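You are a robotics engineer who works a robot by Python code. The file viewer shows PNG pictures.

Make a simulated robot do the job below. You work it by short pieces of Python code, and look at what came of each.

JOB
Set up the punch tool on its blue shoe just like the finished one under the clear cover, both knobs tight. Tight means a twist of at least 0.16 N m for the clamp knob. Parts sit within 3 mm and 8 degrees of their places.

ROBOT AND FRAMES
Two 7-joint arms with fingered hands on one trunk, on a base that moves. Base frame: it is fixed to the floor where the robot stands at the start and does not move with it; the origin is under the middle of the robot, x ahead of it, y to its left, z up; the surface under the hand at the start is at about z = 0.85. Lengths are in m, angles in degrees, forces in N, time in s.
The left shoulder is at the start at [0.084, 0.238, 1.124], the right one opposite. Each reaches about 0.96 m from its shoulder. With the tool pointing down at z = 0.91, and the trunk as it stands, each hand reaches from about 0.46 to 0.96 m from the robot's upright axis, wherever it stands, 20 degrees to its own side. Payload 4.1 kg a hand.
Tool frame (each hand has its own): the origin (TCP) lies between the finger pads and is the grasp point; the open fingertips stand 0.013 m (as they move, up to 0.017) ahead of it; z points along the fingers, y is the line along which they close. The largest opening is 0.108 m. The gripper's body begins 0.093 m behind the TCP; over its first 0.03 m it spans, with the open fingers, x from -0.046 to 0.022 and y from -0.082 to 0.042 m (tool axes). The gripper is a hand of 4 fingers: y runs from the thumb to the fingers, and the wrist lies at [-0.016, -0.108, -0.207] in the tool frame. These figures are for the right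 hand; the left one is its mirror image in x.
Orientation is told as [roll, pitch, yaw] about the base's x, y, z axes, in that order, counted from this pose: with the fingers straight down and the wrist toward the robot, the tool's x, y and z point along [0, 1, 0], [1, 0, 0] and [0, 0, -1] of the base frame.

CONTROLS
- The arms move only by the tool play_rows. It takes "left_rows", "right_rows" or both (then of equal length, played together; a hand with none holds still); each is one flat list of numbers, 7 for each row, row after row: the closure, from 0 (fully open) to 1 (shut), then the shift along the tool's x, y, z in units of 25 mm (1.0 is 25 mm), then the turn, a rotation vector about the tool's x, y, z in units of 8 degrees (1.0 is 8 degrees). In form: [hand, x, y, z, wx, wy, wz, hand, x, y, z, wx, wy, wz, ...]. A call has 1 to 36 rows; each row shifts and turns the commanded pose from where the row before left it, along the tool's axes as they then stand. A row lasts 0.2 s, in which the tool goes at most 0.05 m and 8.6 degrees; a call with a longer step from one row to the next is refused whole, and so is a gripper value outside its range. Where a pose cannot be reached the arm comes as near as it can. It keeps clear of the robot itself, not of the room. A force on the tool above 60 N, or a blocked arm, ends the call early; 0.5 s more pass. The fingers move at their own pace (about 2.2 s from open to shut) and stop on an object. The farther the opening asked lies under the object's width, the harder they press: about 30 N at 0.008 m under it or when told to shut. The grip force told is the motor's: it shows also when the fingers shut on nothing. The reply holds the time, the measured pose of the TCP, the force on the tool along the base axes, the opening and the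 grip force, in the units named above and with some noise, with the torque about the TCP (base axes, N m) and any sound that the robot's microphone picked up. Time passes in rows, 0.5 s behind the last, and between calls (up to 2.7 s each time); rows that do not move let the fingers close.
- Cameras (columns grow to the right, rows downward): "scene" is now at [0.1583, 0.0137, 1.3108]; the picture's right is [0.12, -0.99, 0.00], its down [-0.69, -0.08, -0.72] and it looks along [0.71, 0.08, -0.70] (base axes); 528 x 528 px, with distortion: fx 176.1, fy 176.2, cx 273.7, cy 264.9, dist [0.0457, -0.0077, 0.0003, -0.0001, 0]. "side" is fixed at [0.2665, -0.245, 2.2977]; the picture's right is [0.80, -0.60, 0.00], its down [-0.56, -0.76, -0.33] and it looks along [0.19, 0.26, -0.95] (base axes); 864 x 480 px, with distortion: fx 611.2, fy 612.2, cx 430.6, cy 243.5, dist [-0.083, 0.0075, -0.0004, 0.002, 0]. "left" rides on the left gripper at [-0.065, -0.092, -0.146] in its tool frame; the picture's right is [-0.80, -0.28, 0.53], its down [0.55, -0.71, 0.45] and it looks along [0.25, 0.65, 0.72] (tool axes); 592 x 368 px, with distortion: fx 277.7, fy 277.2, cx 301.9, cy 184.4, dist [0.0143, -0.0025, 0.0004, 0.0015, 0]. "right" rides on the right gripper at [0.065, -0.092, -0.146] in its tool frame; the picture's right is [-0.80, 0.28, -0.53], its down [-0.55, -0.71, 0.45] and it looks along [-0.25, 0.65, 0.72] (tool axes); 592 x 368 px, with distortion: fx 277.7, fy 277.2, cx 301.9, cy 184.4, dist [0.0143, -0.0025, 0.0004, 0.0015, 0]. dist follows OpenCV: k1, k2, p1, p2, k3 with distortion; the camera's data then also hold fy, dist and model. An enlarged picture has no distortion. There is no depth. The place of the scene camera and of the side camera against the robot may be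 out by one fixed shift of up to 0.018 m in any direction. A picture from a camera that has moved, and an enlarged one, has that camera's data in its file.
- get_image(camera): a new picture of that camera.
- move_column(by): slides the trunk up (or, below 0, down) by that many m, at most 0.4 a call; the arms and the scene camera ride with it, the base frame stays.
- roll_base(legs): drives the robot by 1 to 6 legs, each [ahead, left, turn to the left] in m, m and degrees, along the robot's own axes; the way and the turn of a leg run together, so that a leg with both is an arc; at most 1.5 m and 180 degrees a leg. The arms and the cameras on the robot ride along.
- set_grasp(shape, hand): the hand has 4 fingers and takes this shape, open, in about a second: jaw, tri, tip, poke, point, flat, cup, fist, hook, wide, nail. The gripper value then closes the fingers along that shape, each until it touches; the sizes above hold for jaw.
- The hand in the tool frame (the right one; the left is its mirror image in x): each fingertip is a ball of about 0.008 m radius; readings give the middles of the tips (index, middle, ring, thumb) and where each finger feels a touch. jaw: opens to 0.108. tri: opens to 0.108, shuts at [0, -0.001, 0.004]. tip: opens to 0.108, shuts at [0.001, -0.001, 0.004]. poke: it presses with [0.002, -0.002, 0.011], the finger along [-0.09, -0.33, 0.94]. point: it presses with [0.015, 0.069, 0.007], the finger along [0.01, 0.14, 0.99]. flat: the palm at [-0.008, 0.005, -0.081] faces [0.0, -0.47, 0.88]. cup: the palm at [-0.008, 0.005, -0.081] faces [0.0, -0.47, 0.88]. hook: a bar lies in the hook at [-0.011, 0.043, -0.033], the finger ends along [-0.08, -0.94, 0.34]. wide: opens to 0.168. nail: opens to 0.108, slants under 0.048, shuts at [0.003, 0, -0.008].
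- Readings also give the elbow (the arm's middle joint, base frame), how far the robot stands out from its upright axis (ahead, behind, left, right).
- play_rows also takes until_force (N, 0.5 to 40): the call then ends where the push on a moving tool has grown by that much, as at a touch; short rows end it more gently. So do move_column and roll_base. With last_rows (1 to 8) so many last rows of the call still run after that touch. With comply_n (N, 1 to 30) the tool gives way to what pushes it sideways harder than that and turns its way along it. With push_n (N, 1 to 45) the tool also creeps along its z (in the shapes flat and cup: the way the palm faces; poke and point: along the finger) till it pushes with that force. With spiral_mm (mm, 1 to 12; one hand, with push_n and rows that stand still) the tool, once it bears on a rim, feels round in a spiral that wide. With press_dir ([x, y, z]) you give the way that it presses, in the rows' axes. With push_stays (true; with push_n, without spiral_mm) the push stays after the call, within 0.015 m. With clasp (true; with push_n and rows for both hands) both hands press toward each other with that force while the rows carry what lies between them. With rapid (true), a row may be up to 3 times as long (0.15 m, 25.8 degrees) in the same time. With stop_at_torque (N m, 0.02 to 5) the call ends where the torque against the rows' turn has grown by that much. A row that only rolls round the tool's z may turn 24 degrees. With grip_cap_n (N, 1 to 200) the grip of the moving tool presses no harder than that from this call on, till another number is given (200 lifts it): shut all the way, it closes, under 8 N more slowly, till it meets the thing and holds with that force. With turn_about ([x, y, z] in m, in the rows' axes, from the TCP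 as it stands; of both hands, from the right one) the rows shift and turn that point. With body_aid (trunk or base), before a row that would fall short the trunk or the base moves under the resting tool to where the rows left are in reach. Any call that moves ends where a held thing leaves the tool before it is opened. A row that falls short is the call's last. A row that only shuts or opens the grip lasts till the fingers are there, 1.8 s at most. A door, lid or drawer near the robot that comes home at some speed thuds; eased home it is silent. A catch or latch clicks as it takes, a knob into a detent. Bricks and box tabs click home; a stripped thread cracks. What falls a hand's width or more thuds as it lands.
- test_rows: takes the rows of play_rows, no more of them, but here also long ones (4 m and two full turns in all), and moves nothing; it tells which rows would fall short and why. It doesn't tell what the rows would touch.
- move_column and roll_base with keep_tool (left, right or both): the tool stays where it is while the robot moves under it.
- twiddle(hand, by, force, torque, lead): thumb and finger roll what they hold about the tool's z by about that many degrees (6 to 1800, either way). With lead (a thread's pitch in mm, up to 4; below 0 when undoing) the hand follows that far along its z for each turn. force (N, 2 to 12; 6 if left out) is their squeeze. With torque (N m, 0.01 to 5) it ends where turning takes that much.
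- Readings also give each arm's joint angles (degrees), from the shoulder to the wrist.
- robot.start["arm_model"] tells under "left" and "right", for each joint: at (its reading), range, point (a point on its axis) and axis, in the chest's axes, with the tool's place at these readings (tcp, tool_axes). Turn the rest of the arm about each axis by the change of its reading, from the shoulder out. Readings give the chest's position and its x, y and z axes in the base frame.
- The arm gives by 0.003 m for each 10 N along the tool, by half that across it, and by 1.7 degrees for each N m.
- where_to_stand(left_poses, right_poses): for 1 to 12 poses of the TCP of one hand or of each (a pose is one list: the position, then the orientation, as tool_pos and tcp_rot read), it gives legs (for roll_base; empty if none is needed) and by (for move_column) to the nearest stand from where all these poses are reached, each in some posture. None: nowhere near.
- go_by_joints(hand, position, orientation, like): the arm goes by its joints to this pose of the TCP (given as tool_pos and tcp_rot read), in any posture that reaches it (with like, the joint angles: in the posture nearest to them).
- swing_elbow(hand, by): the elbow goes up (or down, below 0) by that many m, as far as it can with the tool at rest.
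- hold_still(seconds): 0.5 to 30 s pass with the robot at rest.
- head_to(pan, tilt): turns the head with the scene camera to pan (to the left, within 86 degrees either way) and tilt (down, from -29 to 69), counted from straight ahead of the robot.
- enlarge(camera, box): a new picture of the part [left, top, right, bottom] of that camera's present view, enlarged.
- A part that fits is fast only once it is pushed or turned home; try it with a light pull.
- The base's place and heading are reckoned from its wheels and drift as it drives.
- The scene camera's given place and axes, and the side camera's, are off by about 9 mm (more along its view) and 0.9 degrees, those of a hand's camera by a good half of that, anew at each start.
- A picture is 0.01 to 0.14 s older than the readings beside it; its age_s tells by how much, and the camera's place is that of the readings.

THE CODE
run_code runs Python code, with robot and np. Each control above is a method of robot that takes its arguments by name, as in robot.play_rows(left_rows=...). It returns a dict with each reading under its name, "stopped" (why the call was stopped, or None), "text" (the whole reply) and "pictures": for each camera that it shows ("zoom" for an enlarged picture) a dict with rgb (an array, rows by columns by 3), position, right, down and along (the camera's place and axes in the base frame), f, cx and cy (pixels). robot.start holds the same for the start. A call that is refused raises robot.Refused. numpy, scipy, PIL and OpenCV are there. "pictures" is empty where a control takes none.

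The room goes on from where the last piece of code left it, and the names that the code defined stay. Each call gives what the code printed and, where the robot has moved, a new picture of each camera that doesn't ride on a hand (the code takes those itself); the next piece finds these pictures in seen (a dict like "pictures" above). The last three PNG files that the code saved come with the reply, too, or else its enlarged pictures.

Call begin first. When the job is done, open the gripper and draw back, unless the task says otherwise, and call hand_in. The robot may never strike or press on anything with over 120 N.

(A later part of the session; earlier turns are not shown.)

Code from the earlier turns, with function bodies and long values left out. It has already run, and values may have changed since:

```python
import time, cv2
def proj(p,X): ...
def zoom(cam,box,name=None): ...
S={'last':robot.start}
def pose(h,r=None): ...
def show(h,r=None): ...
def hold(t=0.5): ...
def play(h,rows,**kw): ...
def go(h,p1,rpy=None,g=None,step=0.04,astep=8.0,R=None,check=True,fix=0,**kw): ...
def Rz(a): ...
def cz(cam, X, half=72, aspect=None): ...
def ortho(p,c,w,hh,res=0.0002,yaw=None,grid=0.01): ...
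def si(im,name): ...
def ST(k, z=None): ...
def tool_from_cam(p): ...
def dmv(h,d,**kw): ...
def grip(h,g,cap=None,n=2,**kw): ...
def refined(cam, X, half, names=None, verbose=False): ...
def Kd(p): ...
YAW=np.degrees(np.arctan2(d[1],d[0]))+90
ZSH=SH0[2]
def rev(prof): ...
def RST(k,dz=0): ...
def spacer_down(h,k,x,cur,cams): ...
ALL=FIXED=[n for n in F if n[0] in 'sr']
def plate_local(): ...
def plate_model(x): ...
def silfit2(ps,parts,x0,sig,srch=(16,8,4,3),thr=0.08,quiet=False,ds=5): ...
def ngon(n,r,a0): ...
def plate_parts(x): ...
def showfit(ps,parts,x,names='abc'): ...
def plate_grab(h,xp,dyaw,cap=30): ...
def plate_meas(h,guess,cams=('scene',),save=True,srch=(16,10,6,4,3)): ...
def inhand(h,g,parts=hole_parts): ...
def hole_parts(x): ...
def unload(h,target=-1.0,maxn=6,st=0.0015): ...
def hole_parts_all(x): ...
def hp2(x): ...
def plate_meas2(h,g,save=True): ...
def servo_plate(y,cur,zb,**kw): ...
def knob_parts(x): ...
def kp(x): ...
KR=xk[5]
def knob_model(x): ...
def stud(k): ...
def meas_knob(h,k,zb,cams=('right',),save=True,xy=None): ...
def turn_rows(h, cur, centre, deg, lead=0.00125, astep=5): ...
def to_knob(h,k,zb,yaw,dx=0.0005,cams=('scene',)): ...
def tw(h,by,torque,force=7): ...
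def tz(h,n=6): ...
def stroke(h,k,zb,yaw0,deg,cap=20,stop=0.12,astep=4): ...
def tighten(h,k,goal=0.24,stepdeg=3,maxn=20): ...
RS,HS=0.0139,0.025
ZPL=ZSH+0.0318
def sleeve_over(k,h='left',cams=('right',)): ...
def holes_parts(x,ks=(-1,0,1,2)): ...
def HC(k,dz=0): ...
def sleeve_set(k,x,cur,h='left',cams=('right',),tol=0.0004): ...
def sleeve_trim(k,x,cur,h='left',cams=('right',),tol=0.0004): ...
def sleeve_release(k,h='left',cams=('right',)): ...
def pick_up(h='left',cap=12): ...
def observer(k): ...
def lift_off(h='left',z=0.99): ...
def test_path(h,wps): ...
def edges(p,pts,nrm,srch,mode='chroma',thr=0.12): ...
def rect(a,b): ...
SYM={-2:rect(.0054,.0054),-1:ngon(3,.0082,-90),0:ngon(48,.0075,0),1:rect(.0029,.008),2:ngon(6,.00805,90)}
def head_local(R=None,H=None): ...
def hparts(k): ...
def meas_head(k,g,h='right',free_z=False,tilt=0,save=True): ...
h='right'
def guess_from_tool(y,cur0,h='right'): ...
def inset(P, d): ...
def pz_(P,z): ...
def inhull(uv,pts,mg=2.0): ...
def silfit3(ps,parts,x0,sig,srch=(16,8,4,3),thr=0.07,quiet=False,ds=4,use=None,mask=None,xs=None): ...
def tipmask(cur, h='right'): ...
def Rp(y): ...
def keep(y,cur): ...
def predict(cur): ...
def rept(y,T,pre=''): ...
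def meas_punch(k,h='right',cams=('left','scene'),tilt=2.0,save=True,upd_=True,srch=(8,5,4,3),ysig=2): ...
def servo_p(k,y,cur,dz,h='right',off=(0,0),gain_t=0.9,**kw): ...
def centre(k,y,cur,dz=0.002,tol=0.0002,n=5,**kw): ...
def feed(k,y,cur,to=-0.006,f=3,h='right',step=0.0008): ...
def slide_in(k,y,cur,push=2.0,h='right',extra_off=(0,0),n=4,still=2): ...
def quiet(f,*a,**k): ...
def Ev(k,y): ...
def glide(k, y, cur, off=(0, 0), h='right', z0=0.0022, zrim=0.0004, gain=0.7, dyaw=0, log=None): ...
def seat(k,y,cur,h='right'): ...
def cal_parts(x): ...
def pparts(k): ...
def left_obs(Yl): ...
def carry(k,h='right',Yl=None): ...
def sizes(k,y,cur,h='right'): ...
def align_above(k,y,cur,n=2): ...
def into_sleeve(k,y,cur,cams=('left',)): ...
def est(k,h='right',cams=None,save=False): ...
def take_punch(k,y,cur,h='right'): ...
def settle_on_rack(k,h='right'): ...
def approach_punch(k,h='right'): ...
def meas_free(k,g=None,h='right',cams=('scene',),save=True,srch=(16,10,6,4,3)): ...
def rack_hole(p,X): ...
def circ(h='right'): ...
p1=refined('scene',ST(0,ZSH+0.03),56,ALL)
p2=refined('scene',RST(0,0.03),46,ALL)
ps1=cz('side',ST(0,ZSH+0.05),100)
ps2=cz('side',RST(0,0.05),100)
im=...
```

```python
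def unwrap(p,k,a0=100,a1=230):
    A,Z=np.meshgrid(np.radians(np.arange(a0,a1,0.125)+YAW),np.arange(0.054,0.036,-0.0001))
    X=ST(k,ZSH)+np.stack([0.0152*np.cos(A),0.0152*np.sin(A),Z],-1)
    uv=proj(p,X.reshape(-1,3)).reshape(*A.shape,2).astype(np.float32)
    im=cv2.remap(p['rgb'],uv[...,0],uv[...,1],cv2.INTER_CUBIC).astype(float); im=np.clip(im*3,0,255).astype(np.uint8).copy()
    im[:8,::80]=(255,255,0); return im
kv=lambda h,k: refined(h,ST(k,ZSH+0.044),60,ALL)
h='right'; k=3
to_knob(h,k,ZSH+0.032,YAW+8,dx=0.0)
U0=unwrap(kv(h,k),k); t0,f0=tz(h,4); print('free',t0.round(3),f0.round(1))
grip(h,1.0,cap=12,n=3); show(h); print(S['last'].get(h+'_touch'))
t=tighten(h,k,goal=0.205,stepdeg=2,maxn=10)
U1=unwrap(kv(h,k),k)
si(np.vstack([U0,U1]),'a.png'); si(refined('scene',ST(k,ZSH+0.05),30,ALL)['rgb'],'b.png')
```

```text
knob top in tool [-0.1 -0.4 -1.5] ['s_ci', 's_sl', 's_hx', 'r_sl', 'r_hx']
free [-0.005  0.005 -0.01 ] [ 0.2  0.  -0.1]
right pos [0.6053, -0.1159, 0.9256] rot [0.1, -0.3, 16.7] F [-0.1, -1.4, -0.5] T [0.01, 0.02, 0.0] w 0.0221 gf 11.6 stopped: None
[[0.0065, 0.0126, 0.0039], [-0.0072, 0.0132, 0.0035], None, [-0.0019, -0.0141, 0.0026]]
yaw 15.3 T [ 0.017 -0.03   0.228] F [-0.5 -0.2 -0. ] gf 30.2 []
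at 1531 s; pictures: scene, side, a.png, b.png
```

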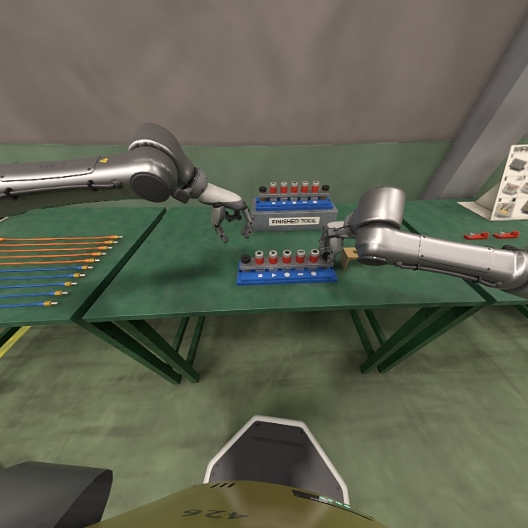

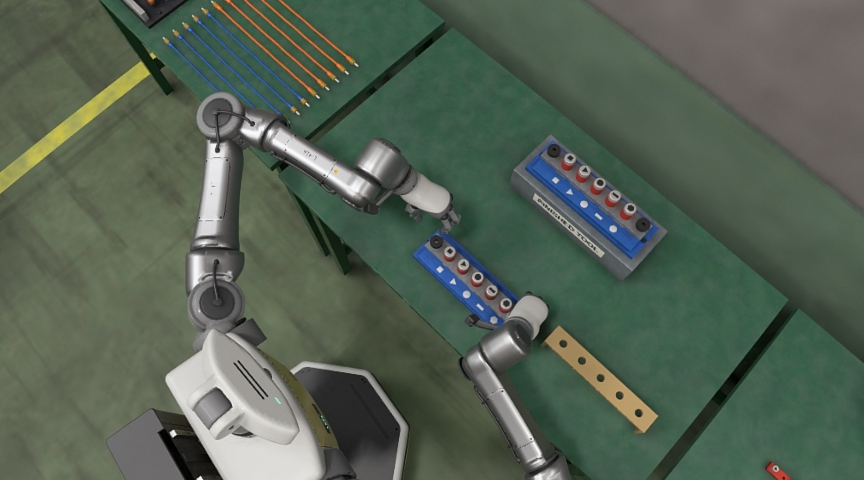

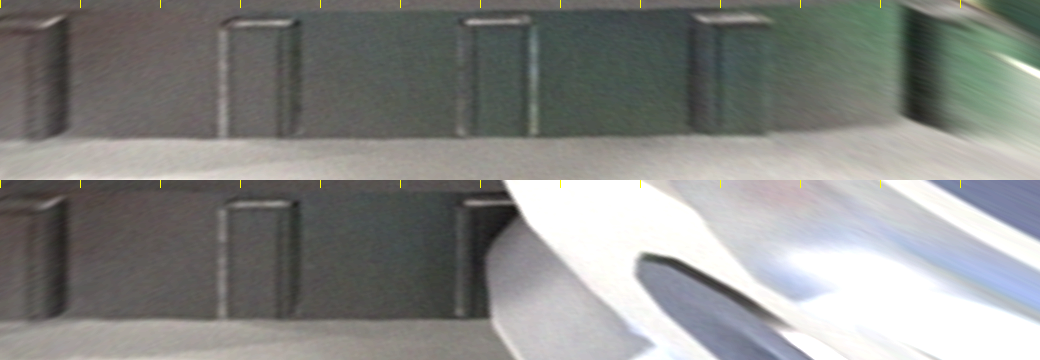

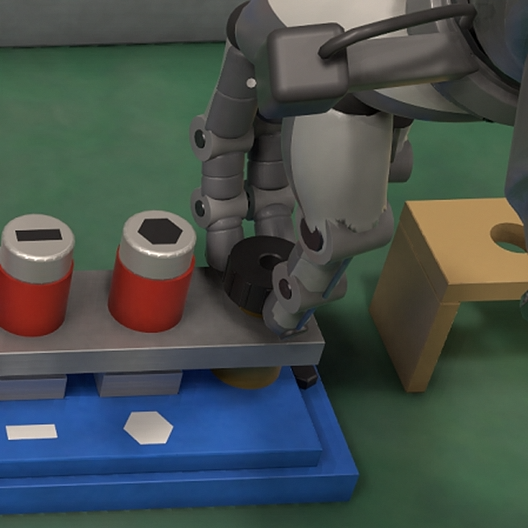

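```python
grip('right',0.55,n=4); show('right')
U2=unwrap(kv('right',3),3)
dmv('right',[0,0,0.03],step=0.006,until_force=5)
c=pose('right'); go('right',[c[0][0],c[0][1],1.02],step=0.02)
go('right',[0.62,-0.27,1.03],[0,0,55],step=0.03)
si(np.vstack([U0,U1,U2]),'c.png')
h='left'; k=-3
go(h,ST(k,1.0),[0,0,YAW+4],g=0.55,step=0.025,astep=6)
go(h,ST(k,0.955),[0,0,YAW+4],step=0.008,until_force=4); show(h)
x,cur=meas_knob(h,k,ZSH+0.032,cams=('right',))
```

```text
right pos [0.6062, -0.1157, 0.9241] rot [0.2, -0.2, 14.7] F [-1.2, 0.0, -0.8] T [0.01, -0.03, 0.01] w 0.049 gf 0.1 stopped: None
left pos [0.566, 0.1421, 0.9538] rot [0.1, 0.0, 12.5] F [-0.1, -0.1, -0.2] T [-0.01, 0.02, 0.0] w 0.0476 gf 0.1 stopped: None
fit n 114 inl 83 med 0.25
size [14.9289 20.    ] [114, 0]
err mm [ 0.2   0.24 31.93] tilt [0.75 0.53]
['s_sq', 's_tr', 's_ci']
at 1543 s; pictures: scene, side, c.png, a.png, b.png
```

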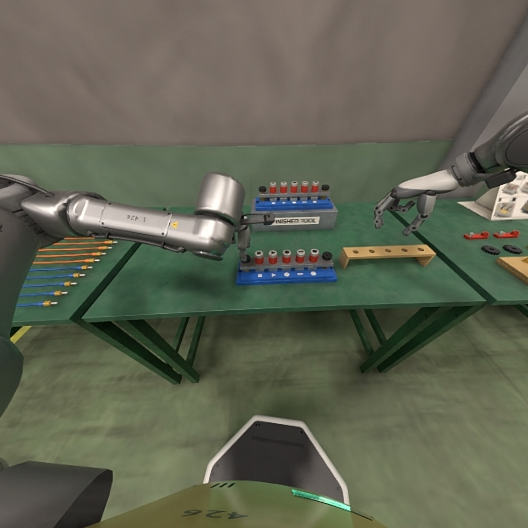

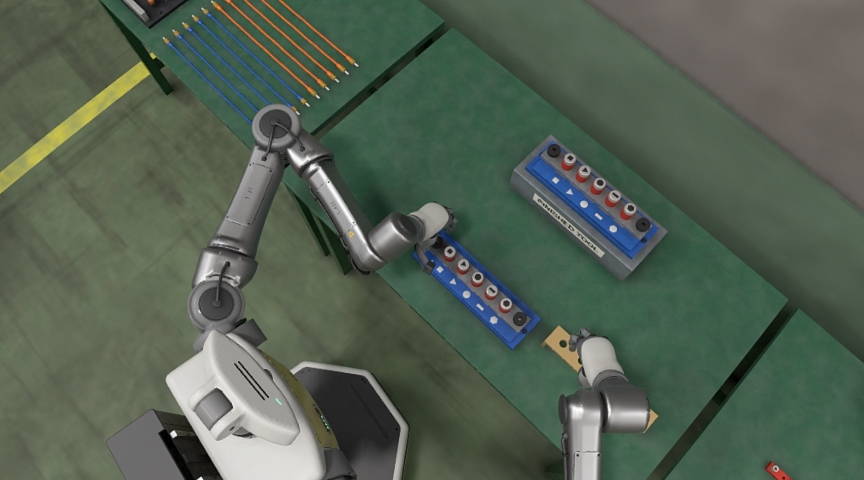

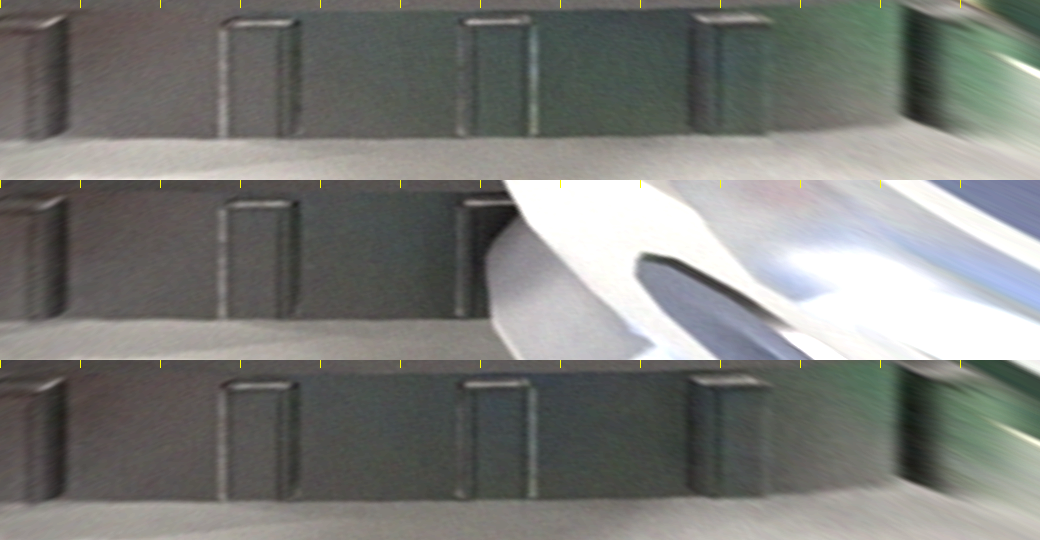

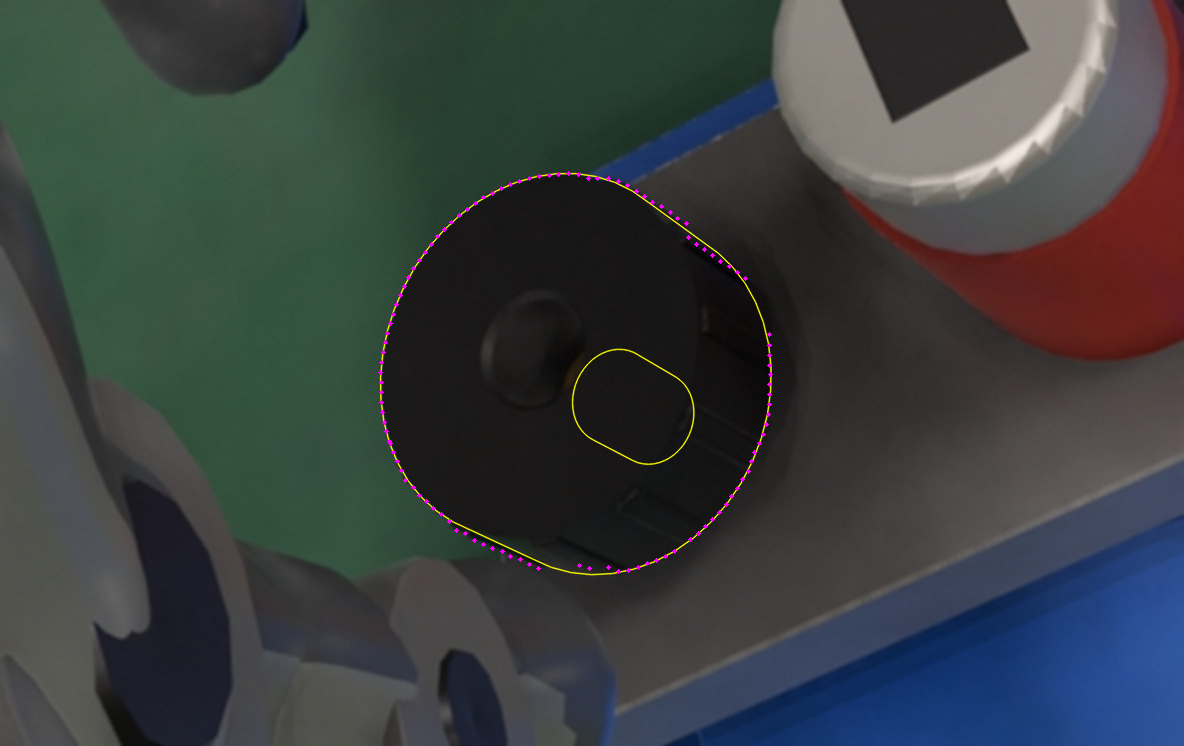

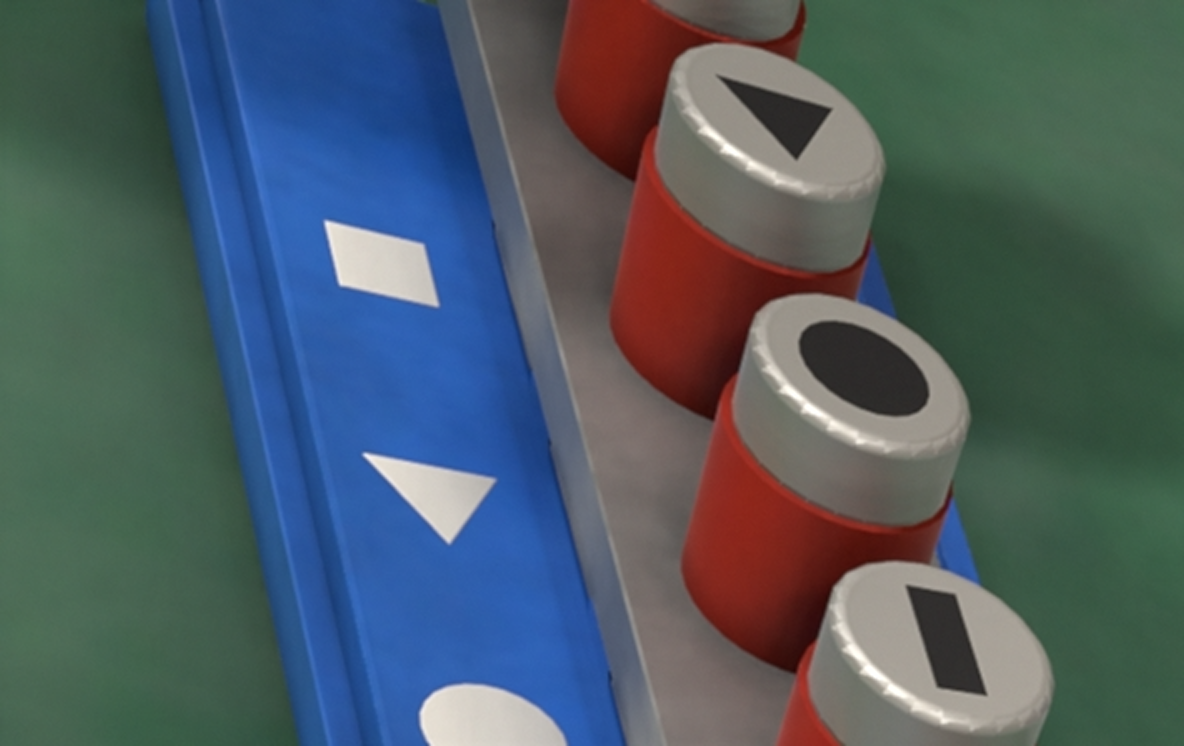

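```python
to_knob(h,k,ZSH+0.032,YAW+4,dx=0.0)
V0=unwrap(kv(h,k),k,150,280); t0,f0=tz(h,4); print('free',t0.round(3),f0.round(1))
grip(h,1.0,cap=12,n=3); t,f=tz(h,3); print('gripped',t.round(3),f.round(1),S['last'].get(h+'_touch'))
cur=tool_from_cam(refined(h,ST(k,ZSH+0.032),68,ALL)); play(h,turn_rows(h,cur,ST(k),2,lead=0,astep=1.0)); t,f=tz(h,3); print('pre-twist',t.round(3))
t=tighten(h,k,goal=0.215,stepdeg=1.5,maxn=10)
V1=unwrap(kv(h,k),k,150,280)
si(np.vstack([V0,V1]),'a.png')
```

```text
knob top in tool [ 0.3 -0.4 -2.1] ['s_sq', 's_tr', 's_ci']
free [ 0.018 -0.02   0.012] [-0.1  0.1  0.1]
gripped [-0.013  0.02  -0.013] [-0.7 -0.1 -0.2] [[-0.006, 0.0116, 0.0047], [0.0085, 0.0119, 0.0041], None, [0.0009, -0.015, 0.0026]]
pre-twist [0.013 0.017 0.067]
yaw 9.1 T [-0.003 -0.02   0.132] F [-0.1 -1.8  1.9] gf 30.0 []
yaw 8.0 T [ 0.017 -0.038  0.178] F [ 0.6 -4.4  1.8] gf 29.5 []
yaw 6.0 T [-0.002 -0.053  0.227] F [ 0.9 -4.2  0.2] gf 30.0 []
at 1567 s; pictures: scene, side, a.png
```

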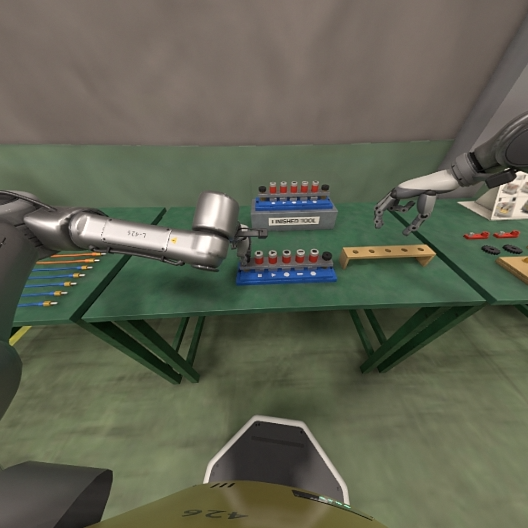

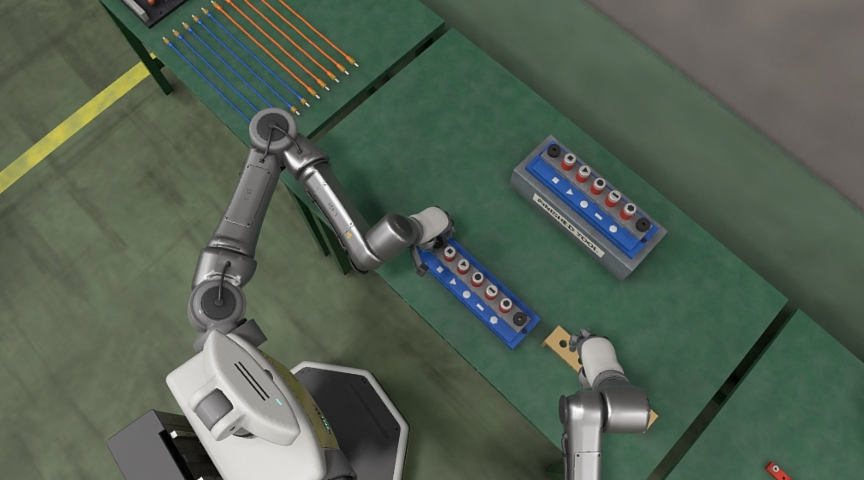

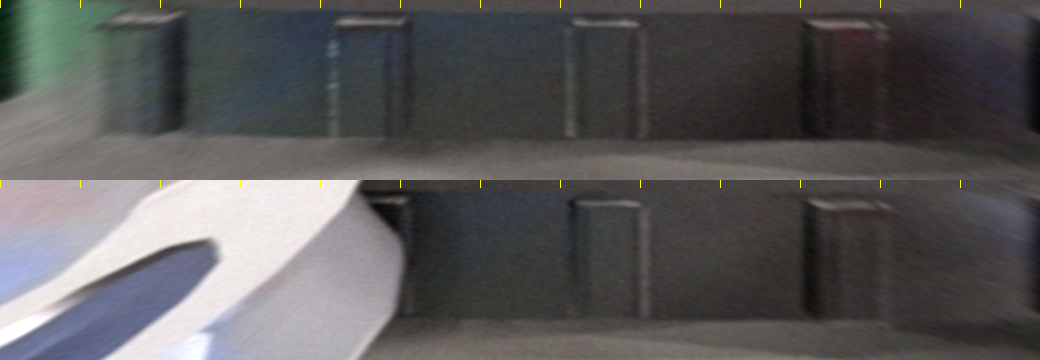

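```python
grip('left',0.55,n=4); show('left')
V2=unwrap(kv('left',-3),-3,150,280); si(np.vstack([V0,V1,V2]),'c.png')
dmv('left',[0,0,0.03],step=0.006,until_force=5)
c=pose('left'); go('left',[c[0][0],c[0][1],1.02],step=0.02)
go('left',[0.55,0.36,1.07],[0,0,-45],g=0.2,step=0.03)
go('right',[0.60,-0.36,1.07],[0,0,50],g=0.2,step=0.03)
hold(2); show('left'); show('right')
for k in range(-2,3):
    X=ST(k,ZSH+0.069); ps_=[refined('scene',X-[0,0,0.012],22,ALL),refined('left' if k<=0 else 'right',X-[0,0,0.012],50,ALL)]
    f=lambda x:[(pz_(SYM[k]*1.006,0)@Rz(x[3]).T+x[:3],'dark')]
    try:
        yh=silfit2(ps_,f,np.r_[X,YAW],[.002,.002,.002,4 if k else 0],srch=(8,5,3),ds=3,quiet=True)
        print(k,'head',(Rz(YAW).T@(yh[:3]-ST(k,ZSH))*1000).round(2),'yaw',round(yh[3]-YAW,1),[len(q) for q in S['pts']])
    except Exception as ex: print(k,ex)
si(cv2.resize(zoom('scene',[215,165,365,315])['rgb'],None,fx=2,fy=2,interpolation=cv2.INTER_CUBIC),'a.png')
si(cv2.resize(robot.start['pictures']['side']['rgb'],None,fx=1,fy=1),'b.png')
```

```text
left pos [0.5661, 0.1438, 0.9249] rot [0.0, -0.1, 6.5] F [-0.5, -0.1, 0.6] T [-0.02, 0.0, -0.01] w 0.0487 gf 0.0 stopped: None
left pos [0.554, 0.3587, 1.0676] rot [0.0, -0.1, -45.1] F [-0.1, -0.8, 0.8] T [-0.03, 0.01, -0.01] w 0.0863 gf 0.1 stopped: None
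right pos [0.6003, -0.3587, 1.0683] rot [-0.2, 0.1, 49.8] F [-0.6, 0.1, 0.1] T [-0.03, 0.01, -0.02] w 0.0885 gf 0.1 stopped: None
-2 head [-0.12 -0.27 68.78] yaw 1.0 [47, 63]
-1 head [-0.49  0.08 68.89] yaw 0.1 [46, 59]
0 head [ 0.11 -0.28 68.8 ] yaw 0.0 [51, 62]
1 head [-0.19 -0.25 68.81] yaw 0.4 [50, 56]
2 head [-0.19  0.05 68.85] yaw -0.2 [52, 67]
at 1578 s; pictures: scene, side, c.png, a.png, b.png
```

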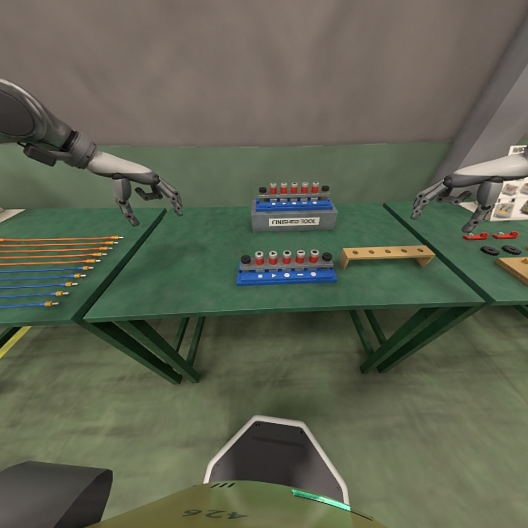

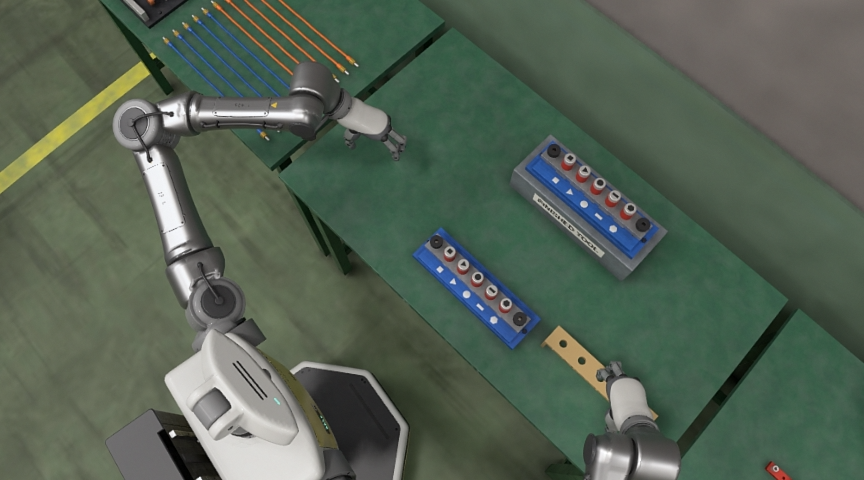

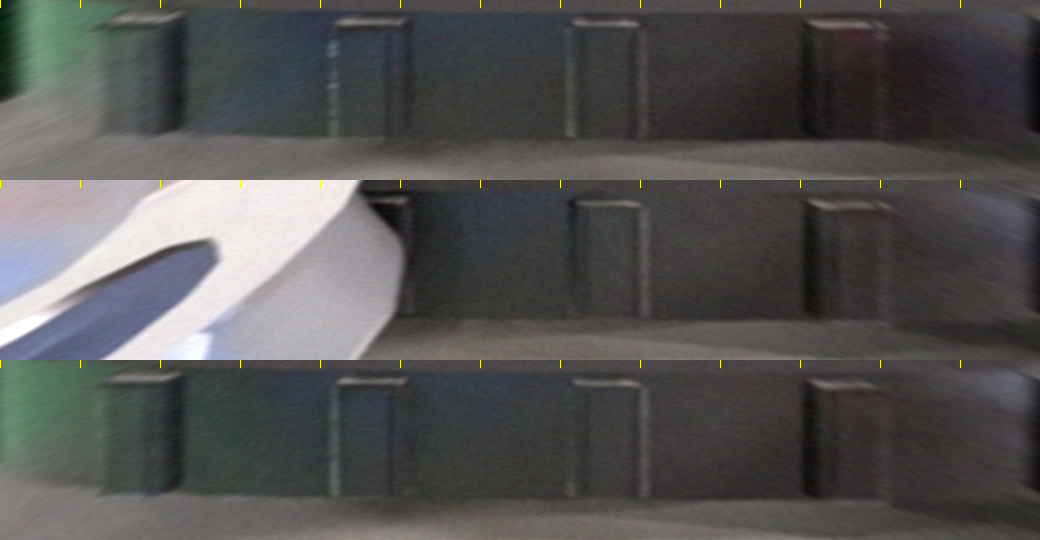

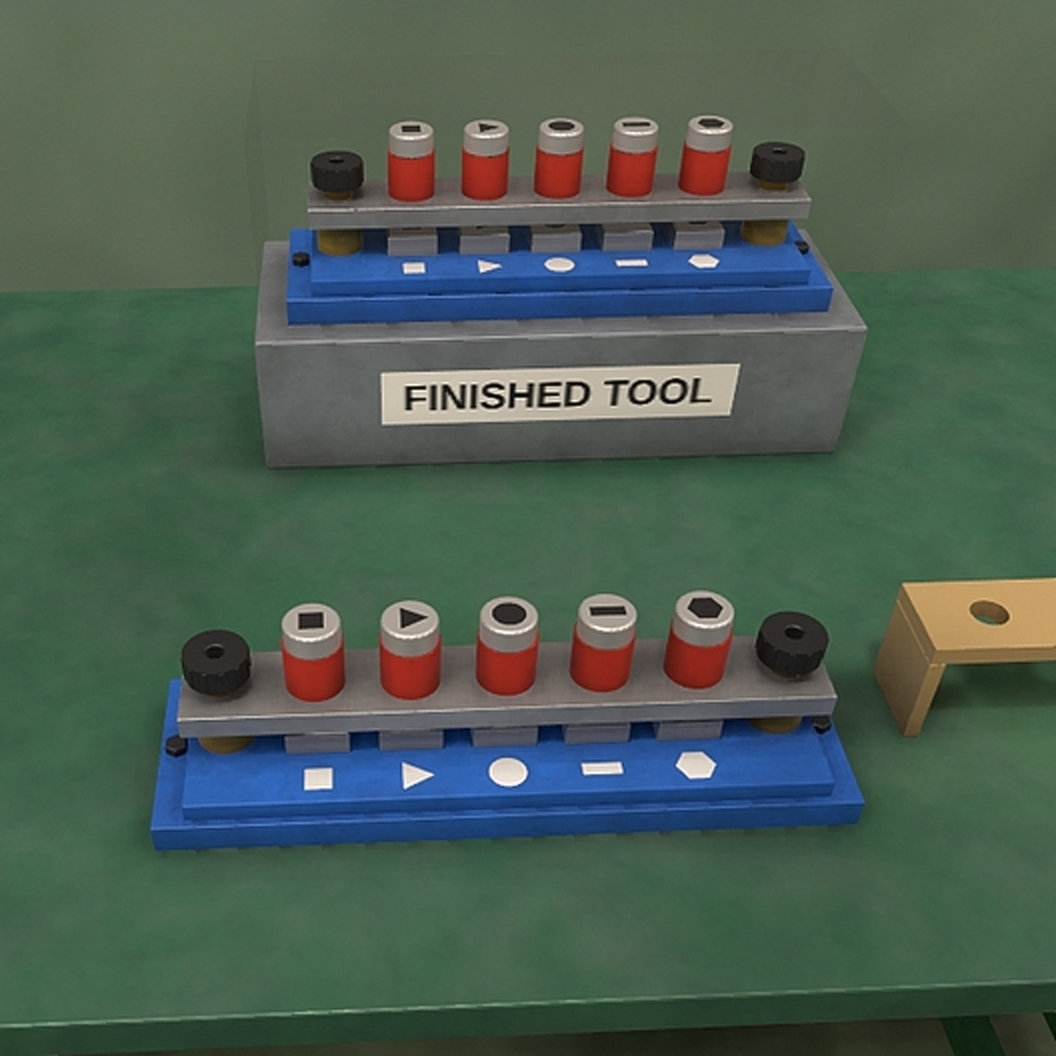

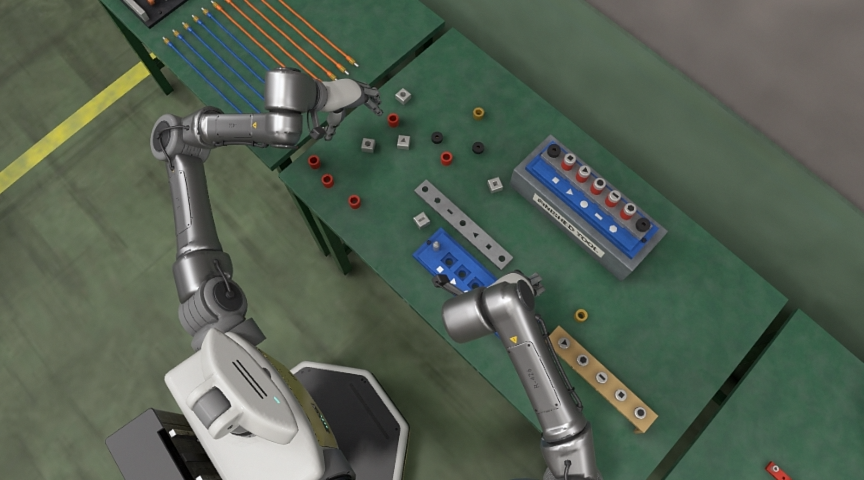

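Request:
hand_in()

```text
Handed in.
```

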